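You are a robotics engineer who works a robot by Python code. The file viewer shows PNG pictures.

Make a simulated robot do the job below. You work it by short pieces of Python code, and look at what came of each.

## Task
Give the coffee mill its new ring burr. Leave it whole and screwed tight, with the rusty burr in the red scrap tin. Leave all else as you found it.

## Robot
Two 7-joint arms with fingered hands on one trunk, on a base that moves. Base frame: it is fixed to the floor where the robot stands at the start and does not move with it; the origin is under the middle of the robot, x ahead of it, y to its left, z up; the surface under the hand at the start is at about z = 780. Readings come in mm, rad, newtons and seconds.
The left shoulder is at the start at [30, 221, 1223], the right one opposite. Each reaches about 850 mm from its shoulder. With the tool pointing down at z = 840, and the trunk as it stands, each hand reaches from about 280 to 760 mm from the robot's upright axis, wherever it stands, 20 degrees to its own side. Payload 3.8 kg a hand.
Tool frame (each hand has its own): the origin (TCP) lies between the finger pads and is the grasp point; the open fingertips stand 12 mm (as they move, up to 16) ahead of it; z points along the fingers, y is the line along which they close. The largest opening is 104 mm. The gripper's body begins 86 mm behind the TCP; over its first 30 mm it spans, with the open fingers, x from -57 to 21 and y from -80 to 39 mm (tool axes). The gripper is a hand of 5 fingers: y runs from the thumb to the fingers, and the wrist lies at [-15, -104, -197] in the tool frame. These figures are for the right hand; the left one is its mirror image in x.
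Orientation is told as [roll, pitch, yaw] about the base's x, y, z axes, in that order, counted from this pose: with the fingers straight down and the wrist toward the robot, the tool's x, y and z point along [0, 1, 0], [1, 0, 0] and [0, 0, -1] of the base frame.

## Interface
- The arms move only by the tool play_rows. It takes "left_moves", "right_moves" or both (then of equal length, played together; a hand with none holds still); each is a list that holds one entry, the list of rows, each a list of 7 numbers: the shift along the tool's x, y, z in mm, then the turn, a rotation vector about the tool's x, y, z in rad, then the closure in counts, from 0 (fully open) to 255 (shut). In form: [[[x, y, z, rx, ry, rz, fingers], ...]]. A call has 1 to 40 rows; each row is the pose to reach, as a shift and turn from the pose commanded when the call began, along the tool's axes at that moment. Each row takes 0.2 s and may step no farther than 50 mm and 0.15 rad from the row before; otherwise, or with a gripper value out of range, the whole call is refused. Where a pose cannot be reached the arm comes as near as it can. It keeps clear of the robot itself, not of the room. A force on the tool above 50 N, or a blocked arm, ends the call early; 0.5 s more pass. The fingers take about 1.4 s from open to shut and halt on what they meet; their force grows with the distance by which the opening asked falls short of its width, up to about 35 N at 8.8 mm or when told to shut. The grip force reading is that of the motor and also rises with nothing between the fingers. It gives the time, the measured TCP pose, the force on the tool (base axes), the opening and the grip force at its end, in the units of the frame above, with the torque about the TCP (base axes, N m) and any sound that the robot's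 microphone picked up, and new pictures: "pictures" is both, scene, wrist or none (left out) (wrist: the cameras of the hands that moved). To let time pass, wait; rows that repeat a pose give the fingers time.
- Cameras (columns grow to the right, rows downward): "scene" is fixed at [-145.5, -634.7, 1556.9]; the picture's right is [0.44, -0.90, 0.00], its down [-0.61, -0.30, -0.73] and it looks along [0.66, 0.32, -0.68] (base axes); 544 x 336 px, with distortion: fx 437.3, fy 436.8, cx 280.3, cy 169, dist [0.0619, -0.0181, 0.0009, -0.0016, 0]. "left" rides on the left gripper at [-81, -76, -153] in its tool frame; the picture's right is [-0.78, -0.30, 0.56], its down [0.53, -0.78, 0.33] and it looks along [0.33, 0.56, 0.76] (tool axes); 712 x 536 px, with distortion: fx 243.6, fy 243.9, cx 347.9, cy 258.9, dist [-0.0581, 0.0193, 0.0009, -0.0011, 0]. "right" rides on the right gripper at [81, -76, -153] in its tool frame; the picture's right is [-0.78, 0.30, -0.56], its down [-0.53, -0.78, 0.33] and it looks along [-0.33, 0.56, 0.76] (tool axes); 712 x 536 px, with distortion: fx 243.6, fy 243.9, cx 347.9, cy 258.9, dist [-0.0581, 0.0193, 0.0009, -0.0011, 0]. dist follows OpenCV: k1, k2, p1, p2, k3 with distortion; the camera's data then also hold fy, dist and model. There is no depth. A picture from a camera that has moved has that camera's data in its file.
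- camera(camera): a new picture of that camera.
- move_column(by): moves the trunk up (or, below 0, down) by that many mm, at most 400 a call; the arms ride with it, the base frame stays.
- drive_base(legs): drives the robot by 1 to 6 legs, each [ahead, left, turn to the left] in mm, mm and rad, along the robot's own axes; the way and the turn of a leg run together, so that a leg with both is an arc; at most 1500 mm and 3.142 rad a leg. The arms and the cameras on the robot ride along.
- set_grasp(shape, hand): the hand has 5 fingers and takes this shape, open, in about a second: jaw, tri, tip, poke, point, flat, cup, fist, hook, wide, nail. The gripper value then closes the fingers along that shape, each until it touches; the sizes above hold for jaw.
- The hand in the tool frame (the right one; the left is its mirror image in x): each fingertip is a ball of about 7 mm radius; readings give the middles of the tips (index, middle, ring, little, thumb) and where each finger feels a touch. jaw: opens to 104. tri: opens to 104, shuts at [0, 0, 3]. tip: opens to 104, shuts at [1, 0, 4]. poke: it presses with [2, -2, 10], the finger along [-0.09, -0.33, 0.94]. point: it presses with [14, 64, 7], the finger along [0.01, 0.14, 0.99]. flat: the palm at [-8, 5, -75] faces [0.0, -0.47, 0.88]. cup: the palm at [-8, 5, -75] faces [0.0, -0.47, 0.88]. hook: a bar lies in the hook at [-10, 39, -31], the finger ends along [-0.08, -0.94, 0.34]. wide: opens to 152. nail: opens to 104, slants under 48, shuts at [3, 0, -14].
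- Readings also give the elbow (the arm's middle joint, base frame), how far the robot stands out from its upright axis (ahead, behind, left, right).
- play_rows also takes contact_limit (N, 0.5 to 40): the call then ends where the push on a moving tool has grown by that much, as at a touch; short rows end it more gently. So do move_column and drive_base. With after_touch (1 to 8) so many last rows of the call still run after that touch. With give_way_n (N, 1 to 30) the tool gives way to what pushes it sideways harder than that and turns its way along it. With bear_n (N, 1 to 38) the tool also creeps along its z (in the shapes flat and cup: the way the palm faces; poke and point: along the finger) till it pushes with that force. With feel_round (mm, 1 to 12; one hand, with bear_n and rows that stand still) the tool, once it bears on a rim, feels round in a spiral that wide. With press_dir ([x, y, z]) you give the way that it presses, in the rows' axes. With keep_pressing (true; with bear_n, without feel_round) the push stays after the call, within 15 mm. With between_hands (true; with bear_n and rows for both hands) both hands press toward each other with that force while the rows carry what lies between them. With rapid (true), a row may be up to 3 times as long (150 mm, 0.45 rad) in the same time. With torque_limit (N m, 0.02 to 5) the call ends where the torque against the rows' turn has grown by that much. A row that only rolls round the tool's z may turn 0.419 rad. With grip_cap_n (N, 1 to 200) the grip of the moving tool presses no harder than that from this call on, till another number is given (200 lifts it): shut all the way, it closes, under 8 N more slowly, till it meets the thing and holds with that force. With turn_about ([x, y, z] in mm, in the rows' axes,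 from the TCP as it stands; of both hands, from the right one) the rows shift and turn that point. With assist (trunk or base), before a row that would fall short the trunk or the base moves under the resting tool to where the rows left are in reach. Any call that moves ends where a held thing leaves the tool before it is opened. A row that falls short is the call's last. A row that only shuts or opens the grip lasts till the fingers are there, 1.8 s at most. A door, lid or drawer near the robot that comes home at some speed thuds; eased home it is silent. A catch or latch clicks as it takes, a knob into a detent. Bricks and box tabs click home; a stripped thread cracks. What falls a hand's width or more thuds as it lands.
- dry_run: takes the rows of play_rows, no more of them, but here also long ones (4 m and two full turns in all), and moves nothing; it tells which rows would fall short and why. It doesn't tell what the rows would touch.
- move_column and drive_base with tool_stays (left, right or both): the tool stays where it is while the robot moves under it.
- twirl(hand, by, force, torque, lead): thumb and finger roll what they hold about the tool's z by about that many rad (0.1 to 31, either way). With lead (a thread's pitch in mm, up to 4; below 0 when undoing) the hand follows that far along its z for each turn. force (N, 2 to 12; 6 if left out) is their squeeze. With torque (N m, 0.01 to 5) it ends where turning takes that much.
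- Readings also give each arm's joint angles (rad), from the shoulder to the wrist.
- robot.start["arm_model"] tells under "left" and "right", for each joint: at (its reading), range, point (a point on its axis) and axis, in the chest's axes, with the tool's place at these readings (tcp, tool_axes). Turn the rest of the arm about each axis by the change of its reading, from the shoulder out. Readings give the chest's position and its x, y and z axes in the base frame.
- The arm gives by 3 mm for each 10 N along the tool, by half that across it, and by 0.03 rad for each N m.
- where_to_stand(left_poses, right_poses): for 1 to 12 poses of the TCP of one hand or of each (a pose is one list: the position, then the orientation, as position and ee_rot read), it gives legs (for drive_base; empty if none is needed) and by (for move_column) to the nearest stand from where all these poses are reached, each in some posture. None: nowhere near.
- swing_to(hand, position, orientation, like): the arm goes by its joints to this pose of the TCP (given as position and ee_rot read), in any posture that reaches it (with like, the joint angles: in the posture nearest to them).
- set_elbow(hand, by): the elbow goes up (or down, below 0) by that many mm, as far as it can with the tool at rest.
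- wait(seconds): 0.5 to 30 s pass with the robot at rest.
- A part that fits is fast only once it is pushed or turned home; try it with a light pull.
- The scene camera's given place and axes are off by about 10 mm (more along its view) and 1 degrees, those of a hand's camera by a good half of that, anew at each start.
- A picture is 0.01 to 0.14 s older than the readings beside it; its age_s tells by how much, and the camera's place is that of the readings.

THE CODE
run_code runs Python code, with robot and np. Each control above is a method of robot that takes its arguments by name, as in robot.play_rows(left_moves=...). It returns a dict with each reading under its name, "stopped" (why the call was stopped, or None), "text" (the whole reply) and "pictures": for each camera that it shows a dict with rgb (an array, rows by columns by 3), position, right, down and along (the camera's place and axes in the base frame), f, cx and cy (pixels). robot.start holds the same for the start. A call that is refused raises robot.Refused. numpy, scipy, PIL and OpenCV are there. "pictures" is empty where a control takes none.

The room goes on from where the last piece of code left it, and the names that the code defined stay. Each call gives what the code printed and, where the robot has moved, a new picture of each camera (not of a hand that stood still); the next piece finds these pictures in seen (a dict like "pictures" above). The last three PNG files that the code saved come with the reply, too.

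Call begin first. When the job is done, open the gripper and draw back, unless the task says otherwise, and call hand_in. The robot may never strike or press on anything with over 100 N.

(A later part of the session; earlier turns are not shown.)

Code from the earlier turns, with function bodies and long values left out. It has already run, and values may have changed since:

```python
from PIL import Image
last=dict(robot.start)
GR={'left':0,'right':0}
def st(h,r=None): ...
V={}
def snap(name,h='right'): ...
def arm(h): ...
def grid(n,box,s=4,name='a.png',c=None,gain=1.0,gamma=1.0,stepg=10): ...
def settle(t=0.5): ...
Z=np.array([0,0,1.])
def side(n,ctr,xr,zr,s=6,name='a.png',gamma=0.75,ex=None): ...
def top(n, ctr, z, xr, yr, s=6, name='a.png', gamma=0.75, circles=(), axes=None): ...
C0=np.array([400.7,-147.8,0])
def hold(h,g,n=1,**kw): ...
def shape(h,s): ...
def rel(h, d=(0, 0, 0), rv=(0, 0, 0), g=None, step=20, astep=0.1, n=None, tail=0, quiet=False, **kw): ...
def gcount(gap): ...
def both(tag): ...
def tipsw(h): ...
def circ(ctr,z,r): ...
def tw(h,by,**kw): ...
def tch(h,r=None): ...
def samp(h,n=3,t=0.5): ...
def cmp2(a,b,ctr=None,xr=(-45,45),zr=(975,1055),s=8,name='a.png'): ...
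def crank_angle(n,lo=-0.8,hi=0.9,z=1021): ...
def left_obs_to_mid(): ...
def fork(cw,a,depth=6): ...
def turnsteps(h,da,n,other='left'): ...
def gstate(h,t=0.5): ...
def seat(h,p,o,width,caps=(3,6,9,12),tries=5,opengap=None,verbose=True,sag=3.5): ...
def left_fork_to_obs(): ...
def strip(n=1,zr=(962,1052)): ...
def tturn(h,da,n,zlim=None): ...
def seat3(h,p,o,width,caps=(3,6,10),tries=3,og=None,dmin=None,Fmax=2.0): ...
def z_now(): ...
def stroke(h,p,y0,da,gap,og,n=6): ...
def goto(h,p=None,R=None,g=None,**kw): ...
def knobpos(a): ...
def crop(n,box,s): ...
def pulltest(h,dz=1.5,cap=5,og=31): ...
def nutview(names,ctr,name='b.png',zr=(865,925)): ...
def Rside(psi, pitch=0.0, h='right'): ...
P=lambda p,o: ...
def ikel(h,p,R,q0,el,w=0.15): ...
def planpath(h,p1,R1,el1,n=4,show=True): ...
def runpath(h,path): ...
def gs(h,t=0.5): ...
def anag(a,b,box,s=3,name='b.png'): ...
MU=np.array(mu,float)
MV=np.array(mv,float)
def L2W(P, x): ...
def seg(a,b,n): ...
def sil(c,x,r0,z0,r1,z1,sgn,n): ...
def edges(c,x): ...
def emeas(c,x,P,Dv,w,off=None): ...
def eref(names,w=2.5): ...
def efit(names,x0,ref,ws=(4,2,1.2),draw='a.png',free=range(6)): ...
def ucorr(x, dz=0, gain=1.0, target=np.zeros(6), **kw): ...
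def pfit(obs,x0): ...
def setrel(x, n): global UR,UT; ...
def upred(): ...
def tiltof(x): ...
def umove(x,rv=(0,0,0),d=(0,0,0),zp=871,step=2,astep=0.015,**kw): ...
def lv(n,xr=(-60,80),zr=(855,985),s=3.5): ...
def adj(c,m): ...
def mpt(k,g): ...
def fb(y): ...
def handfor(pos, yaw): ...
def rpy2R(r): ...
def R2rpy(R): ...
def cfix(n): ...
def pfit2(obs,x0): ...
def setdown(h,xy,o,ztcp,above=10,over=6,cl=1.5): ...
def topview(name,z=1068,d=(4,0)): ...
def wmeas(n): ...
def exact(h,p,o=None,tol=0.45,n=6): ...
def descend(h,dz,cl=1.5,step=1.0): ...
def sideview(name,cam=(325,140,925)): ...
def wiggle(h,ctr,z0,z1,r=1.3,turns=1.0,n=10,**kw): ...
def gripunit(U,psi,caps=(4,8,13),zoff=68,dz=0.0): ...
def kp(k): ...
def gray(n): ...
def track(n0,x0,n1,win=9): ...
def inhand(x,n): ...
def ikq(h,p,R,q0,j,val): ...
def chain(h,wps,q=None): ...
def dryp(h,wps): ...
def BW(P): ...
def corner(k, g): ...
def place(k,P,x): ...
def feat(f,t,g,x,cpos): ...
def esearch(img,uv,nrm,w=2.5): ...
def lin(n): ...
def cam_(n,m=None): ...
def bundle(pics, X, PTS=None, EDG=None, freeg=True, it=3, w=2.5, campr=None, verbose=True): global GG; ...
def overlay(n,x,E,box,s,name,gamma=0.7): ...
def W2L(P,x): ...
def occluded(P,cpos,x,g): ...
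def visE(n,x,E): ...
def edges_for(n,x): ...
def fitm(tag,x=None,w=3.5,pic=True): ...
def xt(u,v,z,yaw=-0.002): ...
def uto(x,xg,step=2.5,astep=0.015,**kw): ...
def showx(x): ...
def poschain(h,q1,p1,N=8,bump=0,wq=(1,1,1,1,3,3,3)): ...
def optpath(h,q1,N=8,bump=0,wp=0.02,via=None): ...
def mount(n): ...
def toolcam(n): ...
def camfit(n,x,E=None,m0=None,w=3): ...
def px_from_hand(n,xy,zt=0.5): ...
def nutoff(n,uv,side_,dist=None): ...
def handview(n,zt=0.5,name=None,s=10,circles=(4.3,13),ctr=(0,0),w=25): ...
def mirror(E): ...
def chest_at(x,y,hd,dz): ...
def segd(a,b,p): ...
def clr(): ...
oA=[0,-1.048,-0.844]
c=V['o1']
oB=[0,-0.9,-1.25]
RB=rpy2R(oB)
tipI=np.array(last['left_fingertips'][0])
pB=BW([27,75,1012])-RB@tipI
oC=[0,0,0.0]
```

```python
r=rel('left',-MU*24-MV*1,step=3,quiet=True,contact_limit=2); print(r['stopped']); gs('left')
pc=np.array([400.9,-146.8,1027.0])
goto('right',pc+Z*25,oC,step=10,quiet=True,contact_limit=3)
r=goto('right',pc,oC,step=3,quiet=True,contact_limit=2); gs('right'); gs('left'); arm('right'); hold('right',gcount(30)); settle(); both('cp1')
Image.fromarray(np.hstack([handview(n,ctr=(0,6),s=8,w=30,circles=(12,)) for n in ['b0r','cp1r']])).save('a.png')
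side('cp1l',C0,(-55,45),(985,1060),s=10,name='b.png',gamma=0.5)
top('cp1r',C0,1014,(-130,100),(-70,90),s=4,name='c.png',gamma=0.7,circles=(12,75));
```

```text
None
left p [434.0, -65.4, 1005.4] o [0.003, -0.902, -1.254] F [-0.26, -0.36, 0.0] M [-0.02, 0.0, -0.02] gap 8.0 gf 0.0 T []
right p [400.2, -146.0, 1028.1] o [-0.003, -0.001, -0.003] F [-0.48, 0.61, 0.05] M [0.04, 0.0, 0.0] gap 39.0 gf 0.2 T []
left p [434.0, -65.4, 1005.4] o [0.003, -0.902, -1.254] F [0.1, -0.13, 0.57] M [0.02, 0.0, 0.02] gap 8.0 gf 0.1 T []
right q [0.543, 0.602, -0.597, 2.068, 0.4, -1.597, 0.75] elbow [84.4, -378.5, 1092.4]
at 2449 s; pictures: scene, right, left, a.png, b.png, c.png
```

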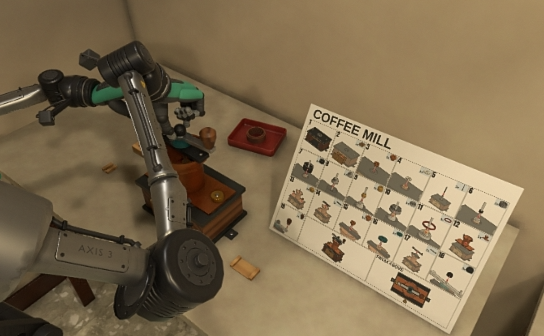

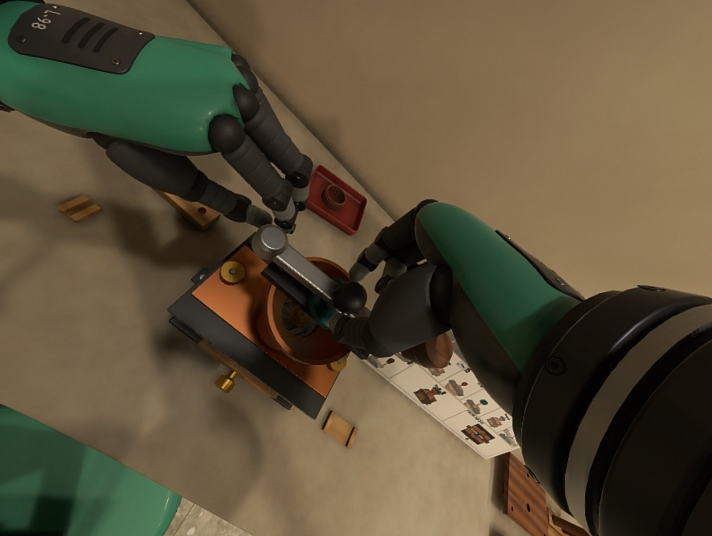

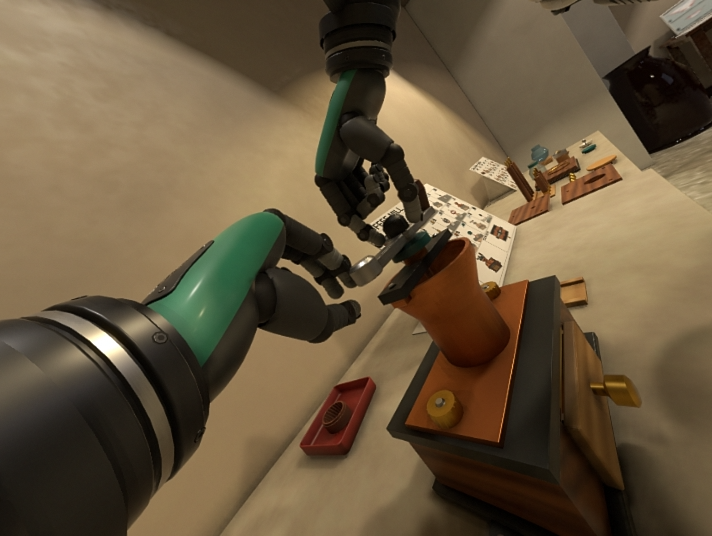

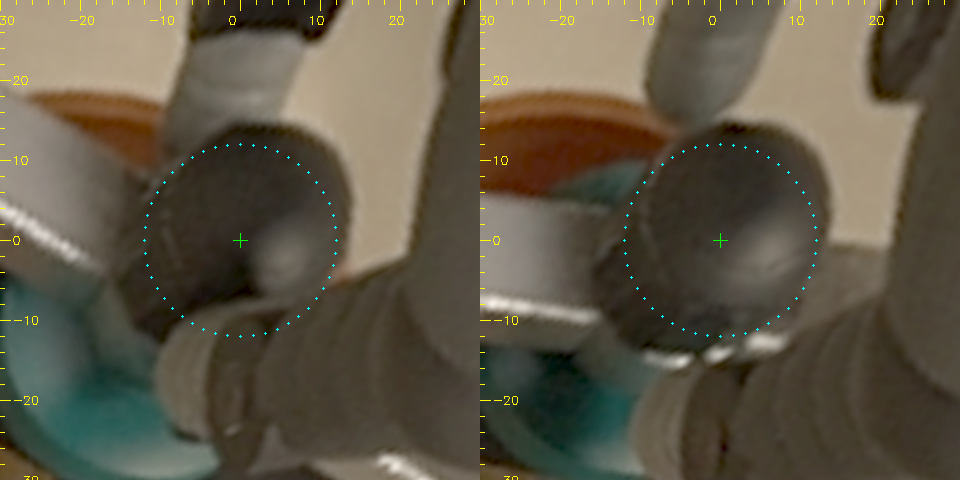

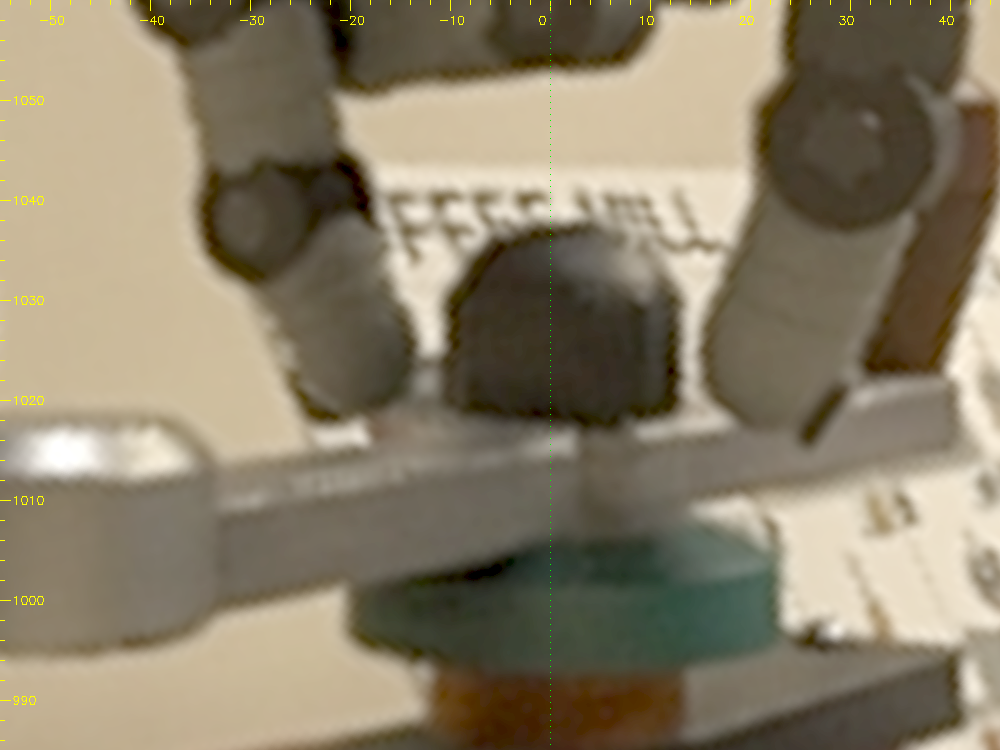

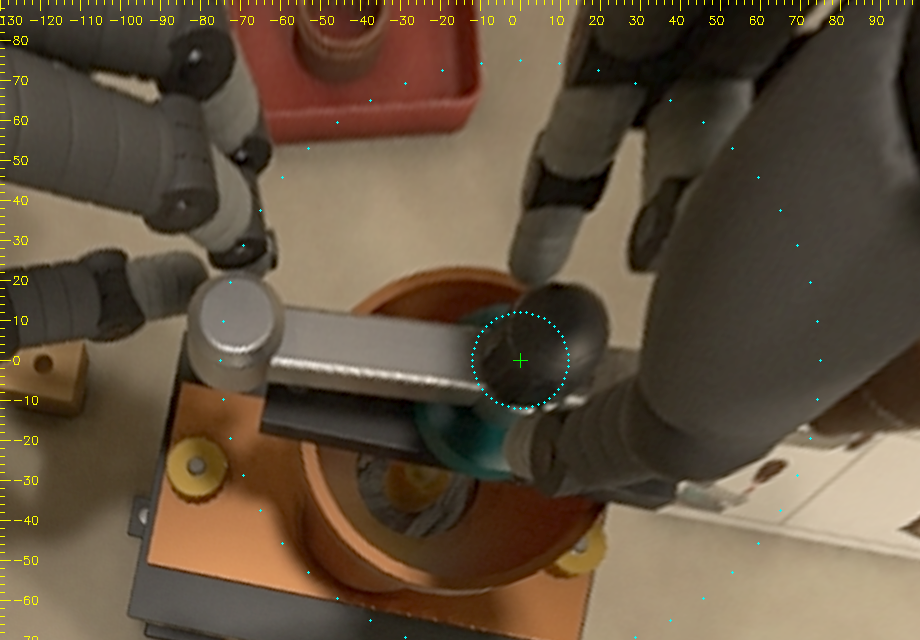

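```python
r=tw('right',2.0,force=7); print([l for l in r['text'].split('\n') if l.startswith(('left_touch','left_ft','left_mean','sound','fingers','strokes','stopped'))])
gs('right'); gs('left'); both('cp2')
Image.fromarray(np.hstack([side(k,C0,(-30,30),(1000,1045),s=13,name=None,gamma=0.4) for k in ['cp1l','cp2l']])).save('a.png')
Image.fromarray(np.hstack([top(k,C0,1014,(-110,40),(-50,70),s=5,name=None,gamma=0.6,circles=(12,75)) for k in ['cp1r','cp2r']])).save('b.png')
```

```text
right pos [ 399.2 -147.1 1026.3] rot [0.0, 0.002, -0.003] F [0.8, -0.2, -0.1] M [0.01, 0.0, 0.02] gap 27.2 gf 0.1 stop: None
  | fingers rolled: 1.972 / strokes: 4
  tips [4.8, 21.9, 3.5] [-5.0, -22.2, 3.1] []
['left_ft_force: [-0.8, -0.4, -0.2]', 'left_mean force: [0.03, 0.13, -0.07]', 'fingers rolled: 1.972', 'strokes: 4']
right p [399.3, -146.9, 1026.4] o [0.002, 0.002, -0.003] F [0.2, -0.32, -0.16] M [-0.01, 0.01, 0.02] gap 29.0 gf 0.1 T []
left p [433.6, -65.6, 1005.2] o [0.003, -0.902, -1.254] F [-0.28, -0.33, -0.13] M [0.01, 0.02, 0.01] gap 7.7 gf 0.0 T []
at 2461 s; pictures: scene, a.png, b.png
```

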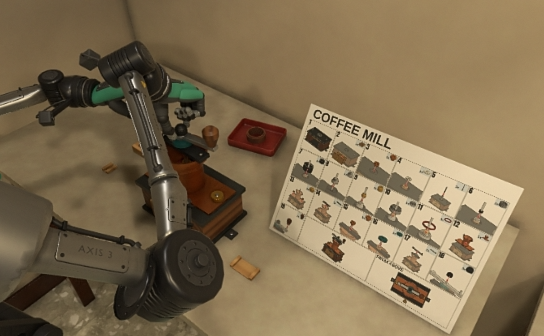

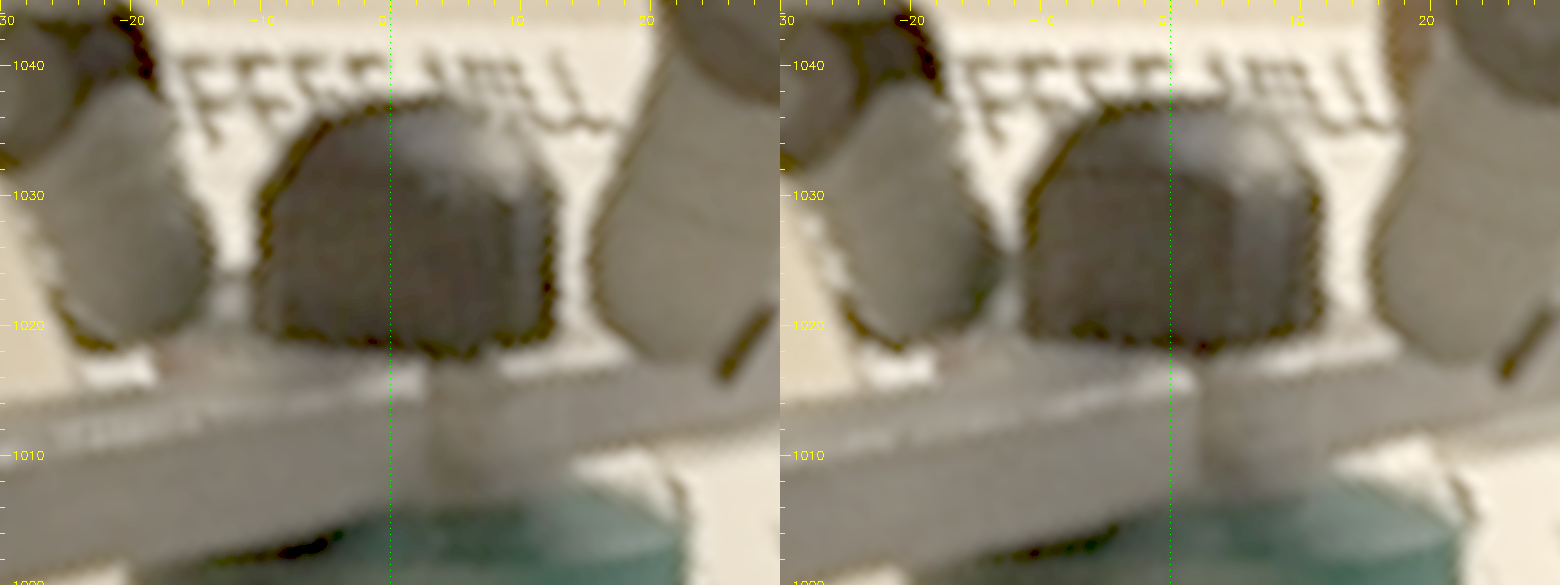

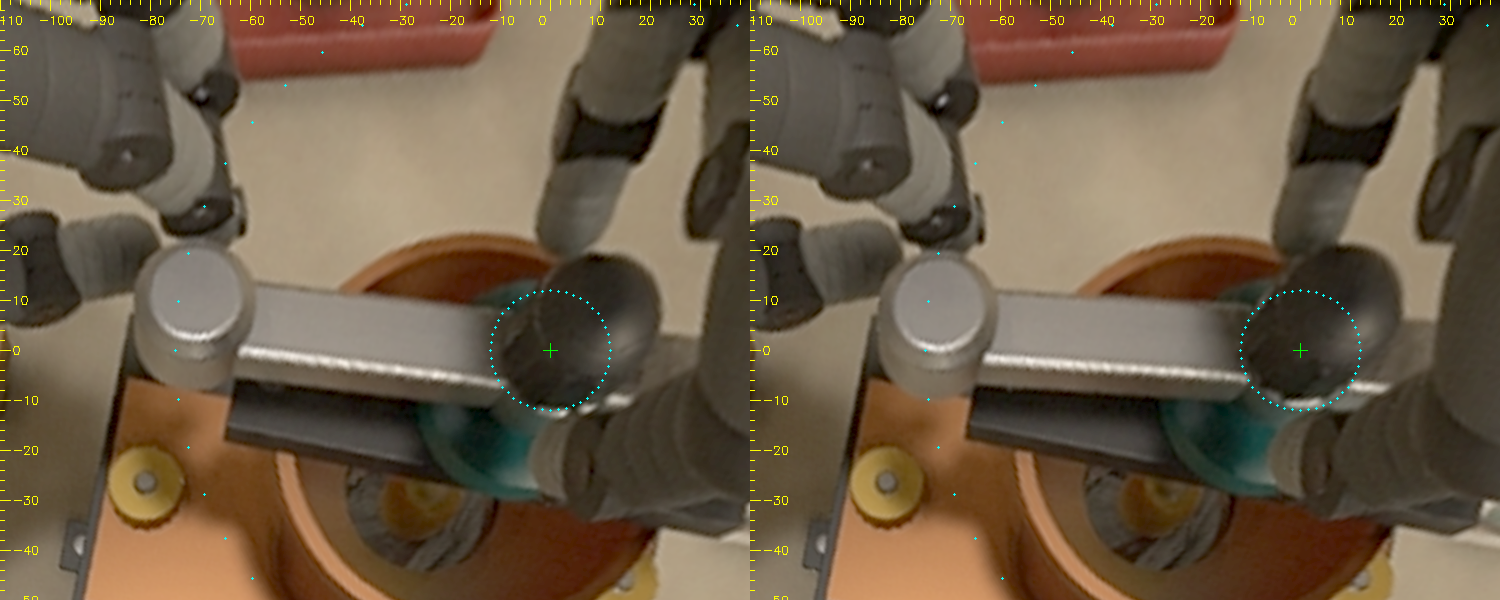

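```python
rel('right',[0,0,0],[0,0,0.35],quiet=True,g=gcount(31),astep=0.08); GR['right']=gcount(31)
hold('right',gcount(26)); hold('right',255,grip_cap_n=4); hold('right',255,grip_cap_n=9); gs('right'); both('cp3')
def rd():
    Ms=[];Fs=[]
    for i in range(2):
        r=settle(); Ms.append(r['right_moment']); Fs.append(r['left_mean force'])
    print('yaw %.3f'%r['right_ee_rot'][2],'Mz %.3f'%np.mean(Ms,0)[2],'FR',np.round(r['right_mean force'],1).tolist(),'FL',np.mean(Fs,0).round(2).tolist(),'tips',r['right_fingertips'][0],r['right_fingertips'][4],'TL',[t for t in (tch('left') or []) if t])
    return np.mean(Ms,0)[2],np.linalg.norm(np.mean(Fs,0))
rd()
for i in range(8):
    rel('right',[0,0,0],[0,0,-0.09],quiet=True,astep=0.03); m,f=rd()
    if abs(m)>0.14 or f>2.2: break
both('cp4')
Image.fromarray(np.hstack([top(k,C0,1014,(-110,40),(-50,70),s=5,name=None,gamma=0.6,circles=(12,75)) for k in ['cp3r','cp4r']])).save('b.png')
```

```text
right p [400.1, -147.4, 1027.6] o [0.002, -0.004, 0.348] F [-0.96, 0.24, 0.74] M [-0.01, 0.02, -0.02] gap 18.7 gf 9.2 T [[0.4, 11.5, 3.3], None, None, None, [-0.5, -11.0, 2.2]]
yaw 0.348 Mz 0.015 FR [-0.5, 1.2, 0.7] FL [0.13, -0.15, 0.08] tips [0.5, 13.0, 2.8] [1.6, -13.7, 2.1] TL []
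yaw 0.262 Mz 0.020 FR [0.1, 0.9, 0.6] FL [-0.06, -0.12, 0.06] tips [0.5, 13.0, 2.8] [1.1, -13.2, 2.3] TL []
yaw 0.175 Mz 0.010 FR [-0.6, 4.3, 3.6] FL [0.4, 0.11, -0.02] tips [0.9, 11.5, 3.7] [2.5, -11.8, 1.7] TL []
yaw 0.078 Mz 0.020 FR [0.1, 5.2, 2.4] FL [0.17, -0.06, -0.02] tips [0.9, 11.0, 3.2] [2.1, -10.8, 2.6] TL []
yaw -0.005 Mz 0.040 FR [2.0, 13.3, 3.5] FL [-0.05, -0.02, -0.13] tips [3.0, 5.9, 2.1] [5.0, -3.8, 0.2] TL []
yaw -0.095 Mz 0.070 FR [2.2, 12.7, 3.3] FL [0.23, 0.14, -0.06] tips [3.3, 5.1, 1.8] [6.0, -3.4, 0.9] TL []
yaw -0.187 Mz -0.005 FR [2.8, 13.6, 5.7] FL [0.42, -0.13, 0.14] tips [2.0, 5.8, 3.4] [4.6, -1.2, -0.6] TL []
yaw -0.273 Mz -0.155 FR [-2.7, 19.6, 0.6] FL [0.18, 0.04, -0.06] tips [2.6, -5.4, 0.6] [-5.3, -2.4, 2.9] TL []
at 2482 s; pictures: scene, right, left, b.png
```

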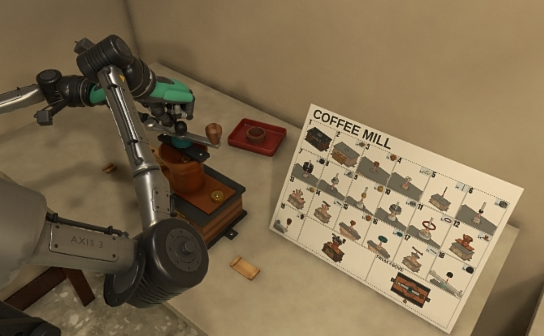

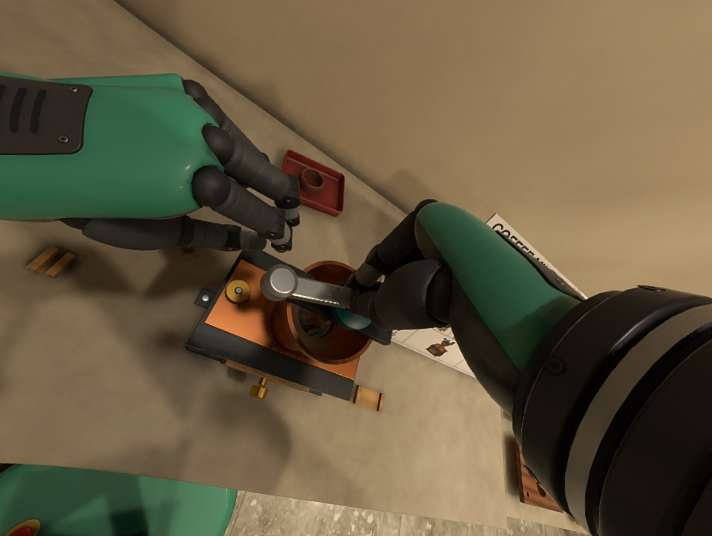

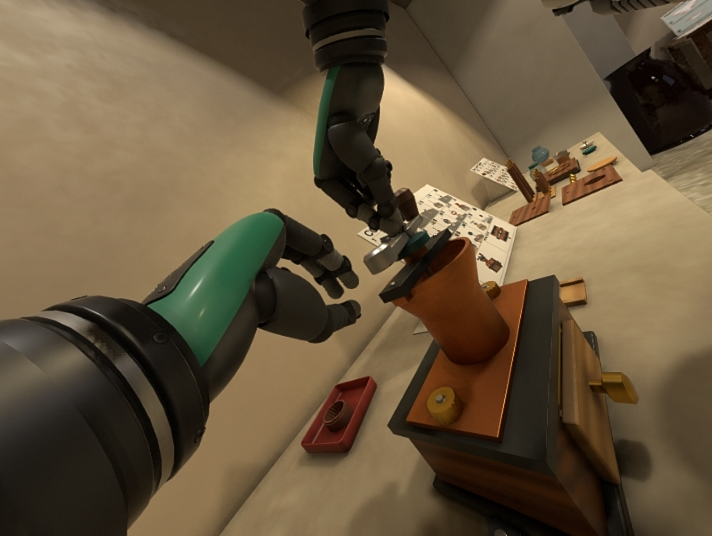

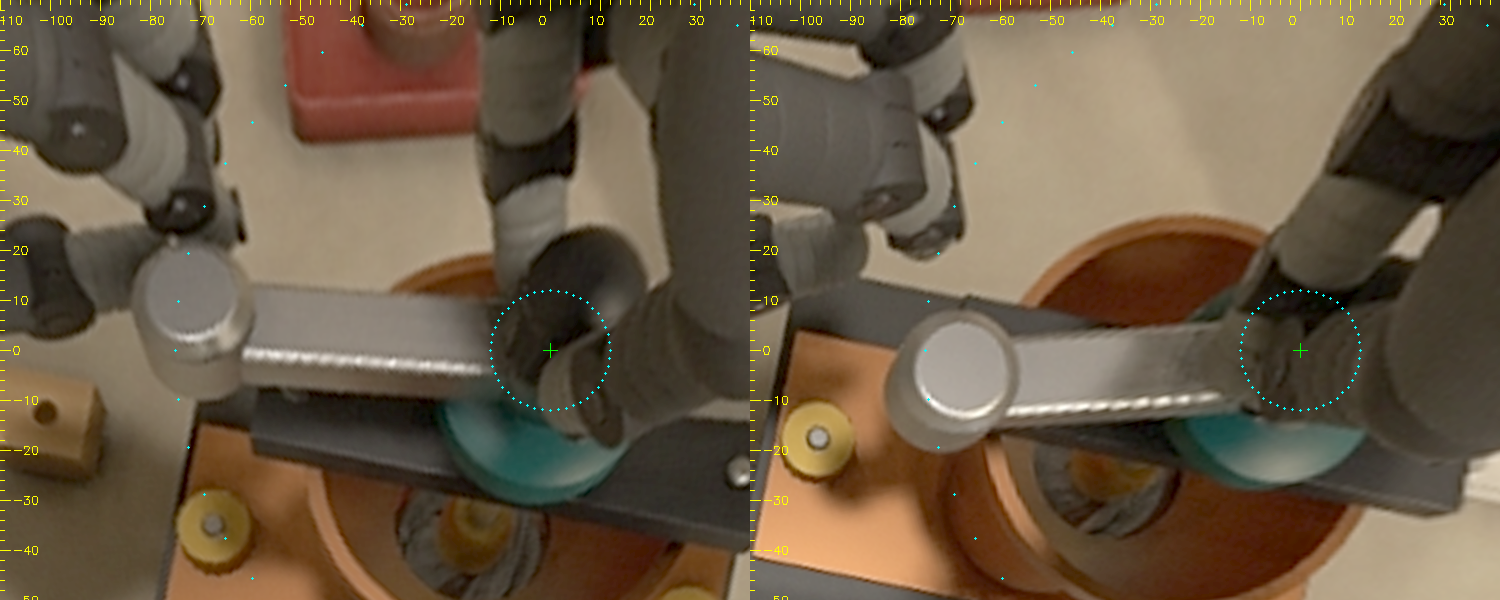

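```python
hold('right',gcount(12),grip_cap_n=200); gs('right')
hold('right',gcount(36)); gs('right'); gs('left'); both('cp5'); arm('right')
side('cp5l',C0,(-70,70),(955,1065),s=8,name='a.png',gamma=0.5)
top('cp5r',C0,1014,(-110,100),(-60,70),s=5,name='b.png',gamma=0.6,circles=(12,75));
```

```text
right p [400.2, -136.5, 1029.2] o [-0.002, -0.007, -0.283] F [0.18, 0.03, 0.94] M [-0.02, -0.01, 0.02] gap 10.9 gf 0.1 T [None, [-10.8, 7.7, -25.0], None, None, None]
right p [400.2, -136.4, 1029.1] o [-0.002, -0.007, -0.283] F [0.01, -0.03, 0.51] M [0.01, -0.03, 0.03] gap 34.7 gf 0.1 T []
left p [432.6, -66.9, 1006.4] o [0.0, -0.898, -1.251] F [0.28, -0.07, 0.16] M [-0.02, 0.03, 0.02] gap 8.3 gf 0.1 T []
right q [0.588, 0.492, -0.667, 2.033, 0.211, -1.777, 0.988] elbow [101.3, -345.1, 1086.9]
at 2491 s; pictures: scene, right, left, a.png, b.png
```

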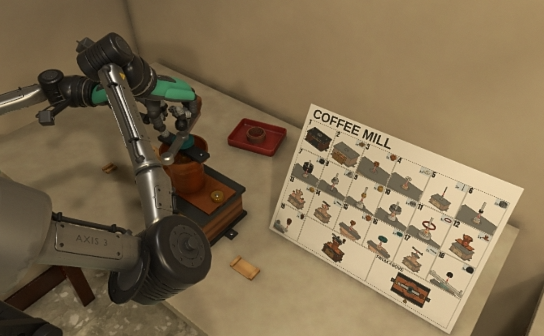

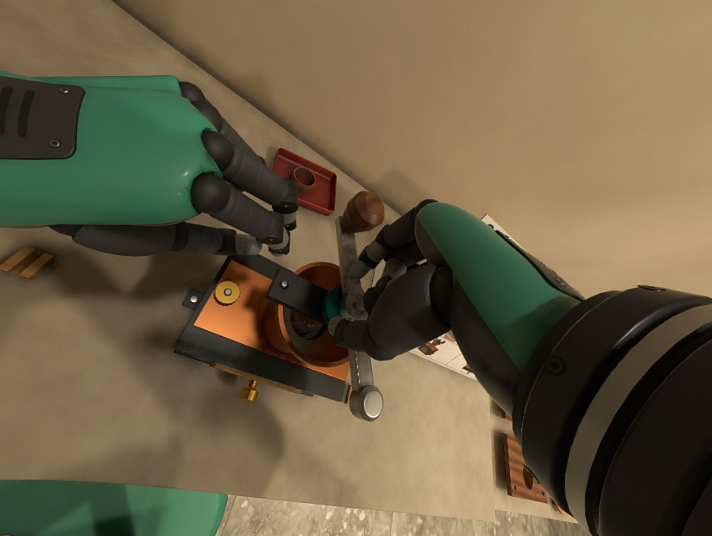

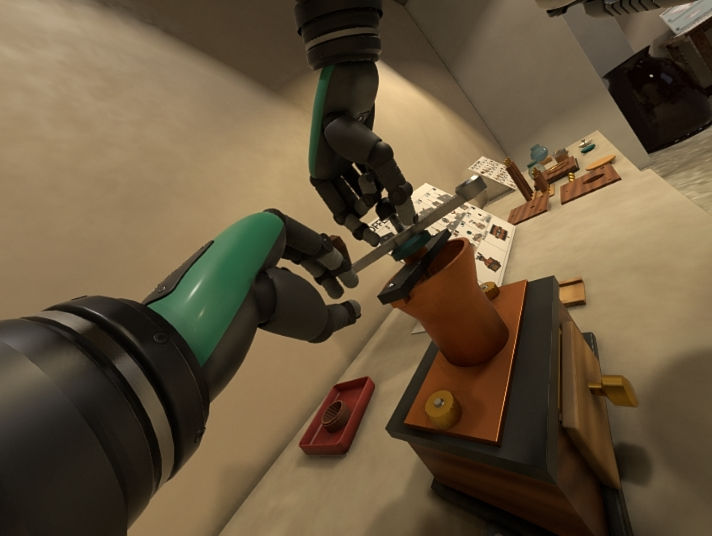

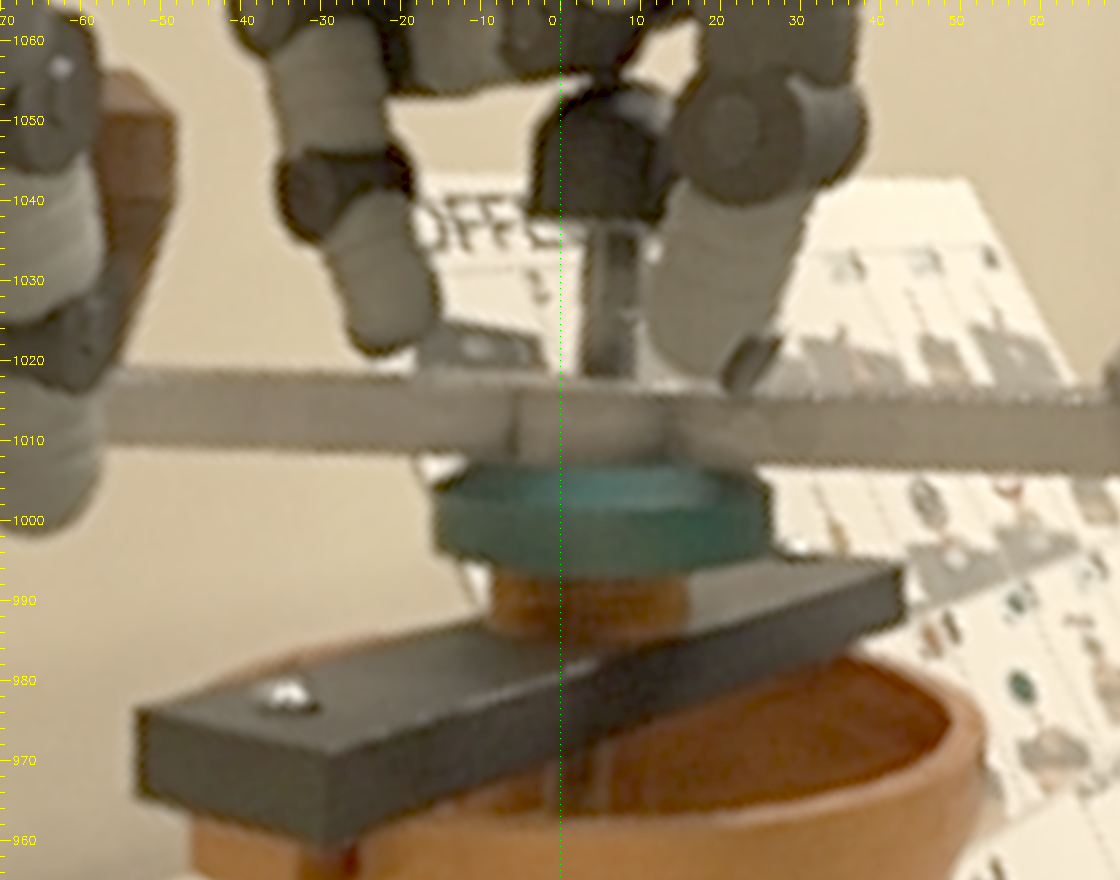

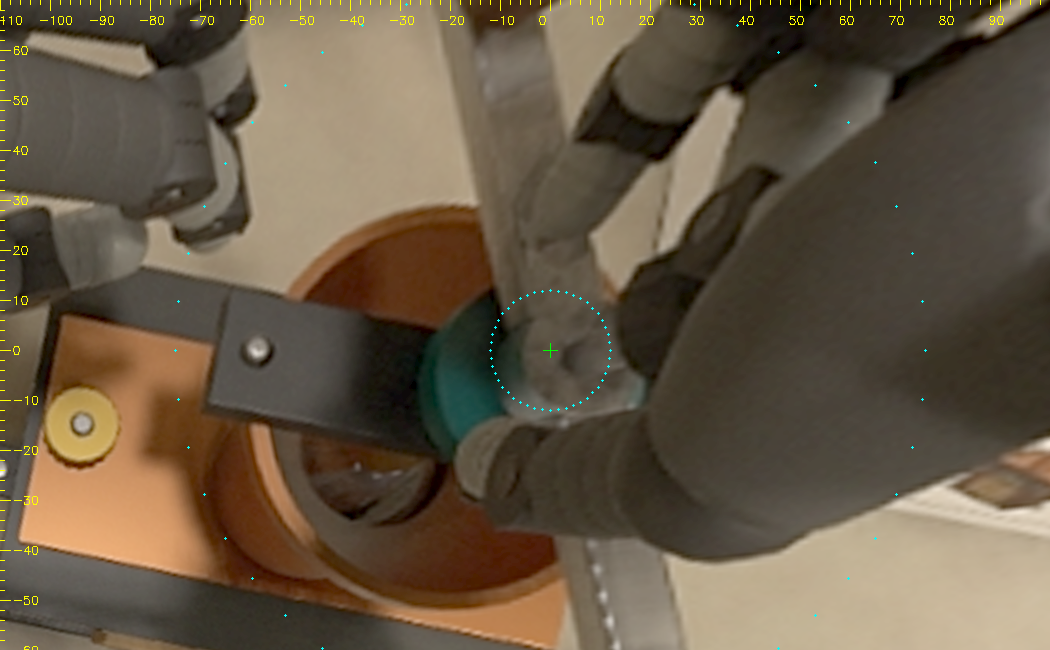

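```python
r=rel('right',[0,2,25],step=3,quiet=True,contact_limit=2); print(r['stopped']); gs('right')
r=rel('right',[0,0,50],step=10,quiet=True,contact_limit=3); gs('right'); both('cp6')
Image.fromarray(np.hstack([side(k,C0,(-60,60),(950,1065),s=7,name=None,gamma=0.5) for k in ('cp0l','cp6l')])).save('a.png')
Image.fromarray(np.hstack([side(k,C0,(-60,60),(890,1085),s=6,name=None,gamma=0.5) for k in ('cp0r','cp6r')])).save('b.png')
```

```text
None
right p [400.2, -143.0, 1052.0] o [-0.002, -0.007, -0.283] F [-0.17, 0.0, -0.26] M [-0.01, 0.02, -0.01] gap 34.4 gf 0.0 T []
right p [401.2, -144.2, 1103.0] o [-0.002, -0.007, -0.283] F [-0.13, -0.02, -0.12] M [0.04, 0.01, -0.01] gap 34.4 gf 0.1 T []
at 2496 s; pictures: scene, right, a.png, b.png
```

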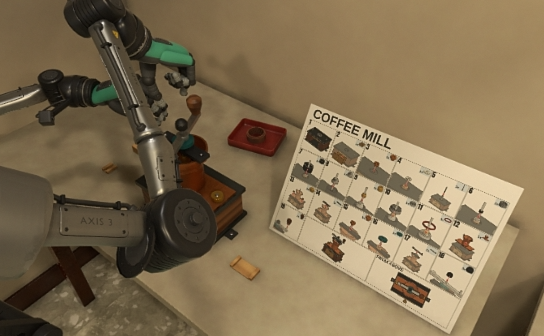

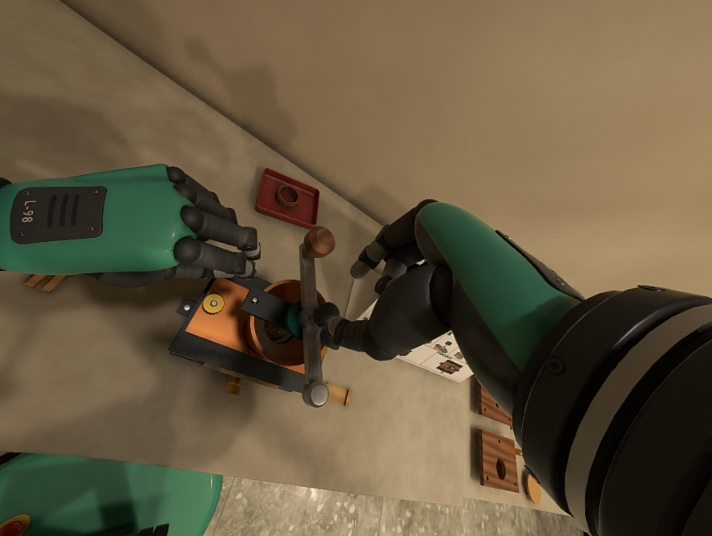

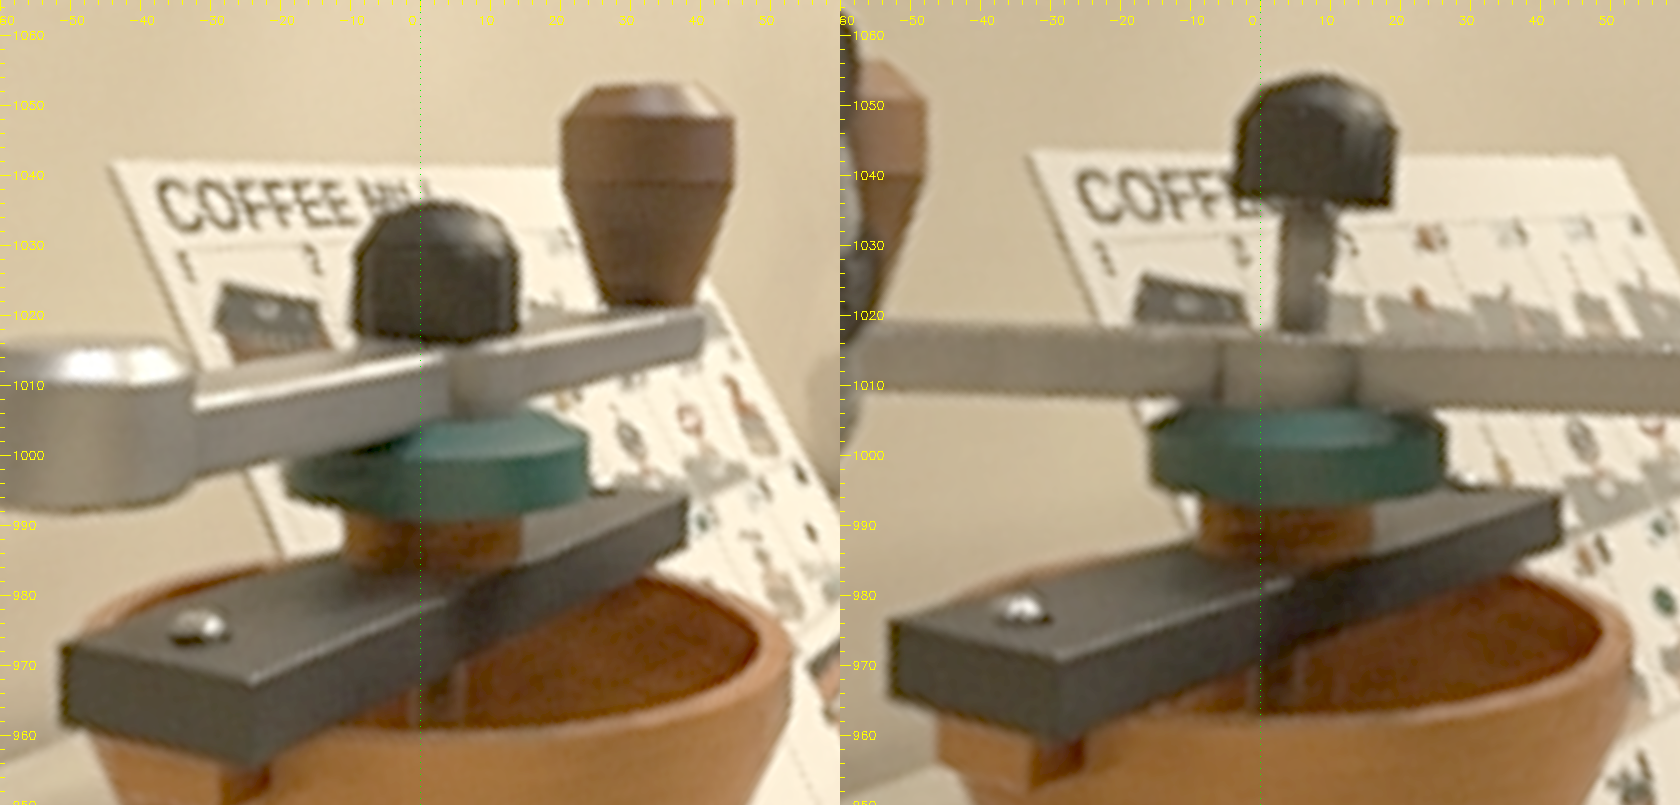

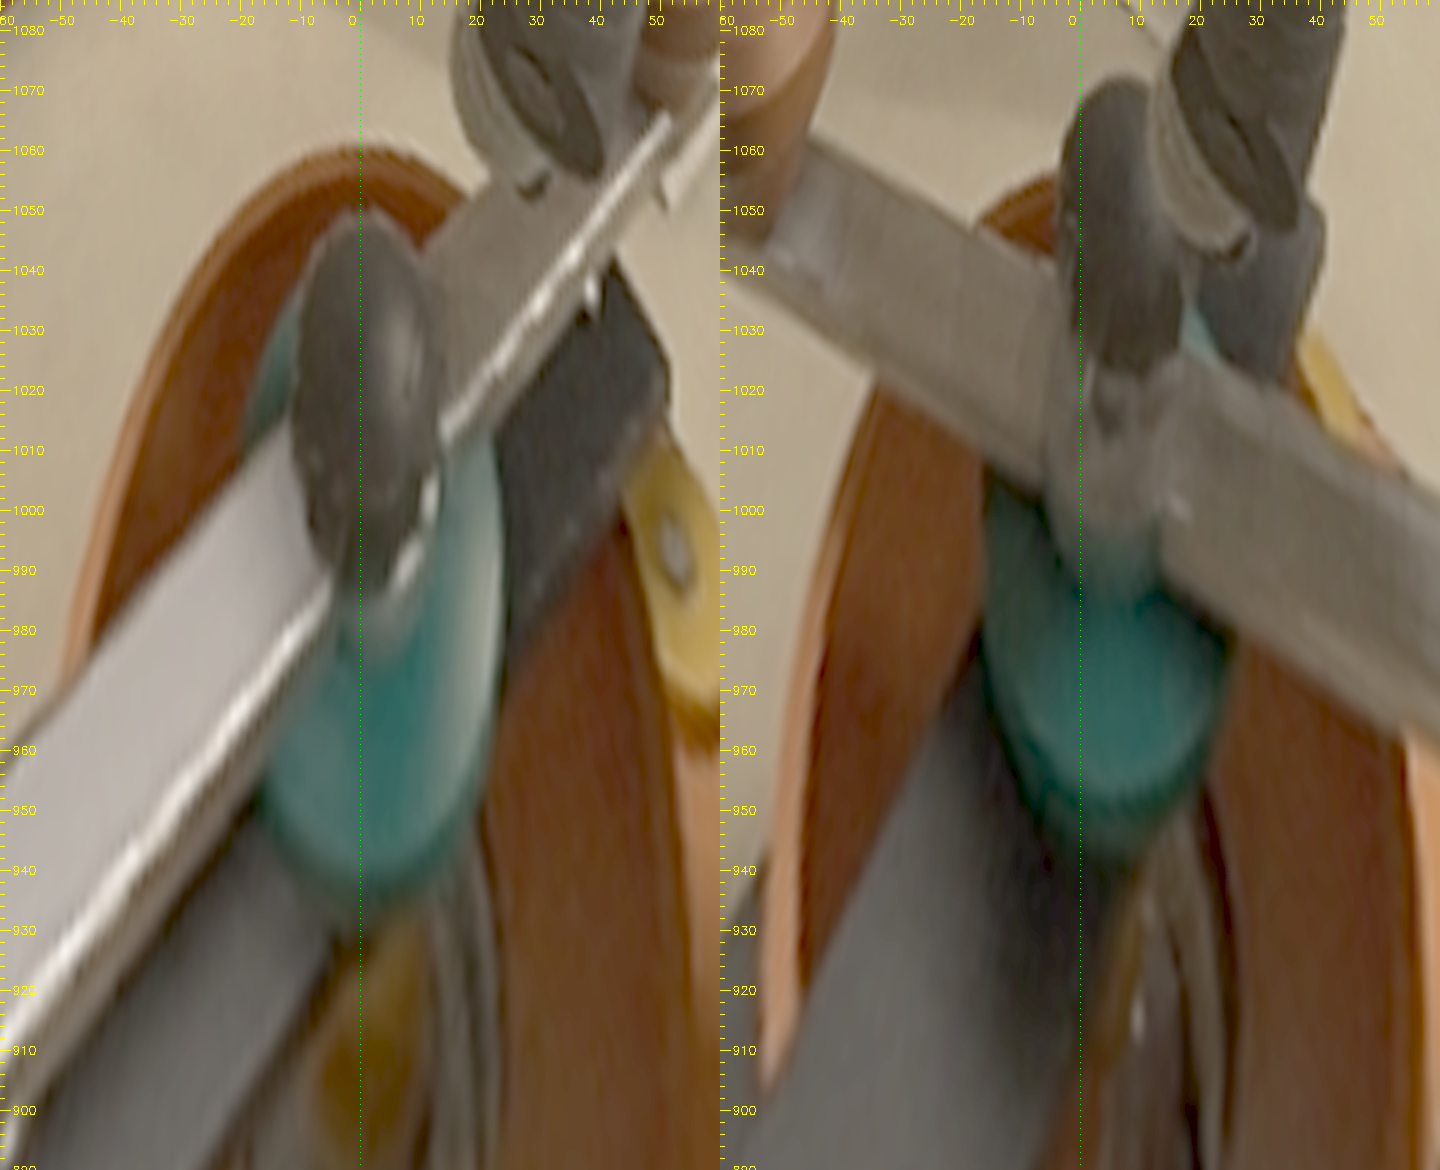

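```python
rel('left',MV*35+MU*10,step=8,quiet=True,contact_limit=3)
goto('right',[330,-270,1100],[0,0,0],step=20,quiet=True); goto('right',[300,-285,960],[0,0,0.0],step=20,quiet=True,contact_limit=3); gs('right'); arm('right'); settle(); both('cq0')
print(V['cq0l']['position'],V['cq0r']['position'])
grid('cq0r',(60,0,380,300),4,'a.png',gamma=0.55); grid('cq0l',(340,130,600,480),3.5,'b.png',gamma=0.55);
```

```text
right p [300.9, -285.5, 959.4] o [0.002, 0.004, 0.002] F [0.33, -0.4, -0.4] M [0.03, -0.01, 0.0] gap 34.4 gf 0.0 T []
right q [-0.304, 0.787, 0.073, 2.325, 0.504, -1.262, 0.49] elbow [-97.6, -432.1, 1093.8]
[ 322.9  100.  1040.6] [ 224.1 -204.6 1113.3]
at 2508 s; pictures: scene, right, left, a.png, b.png
```

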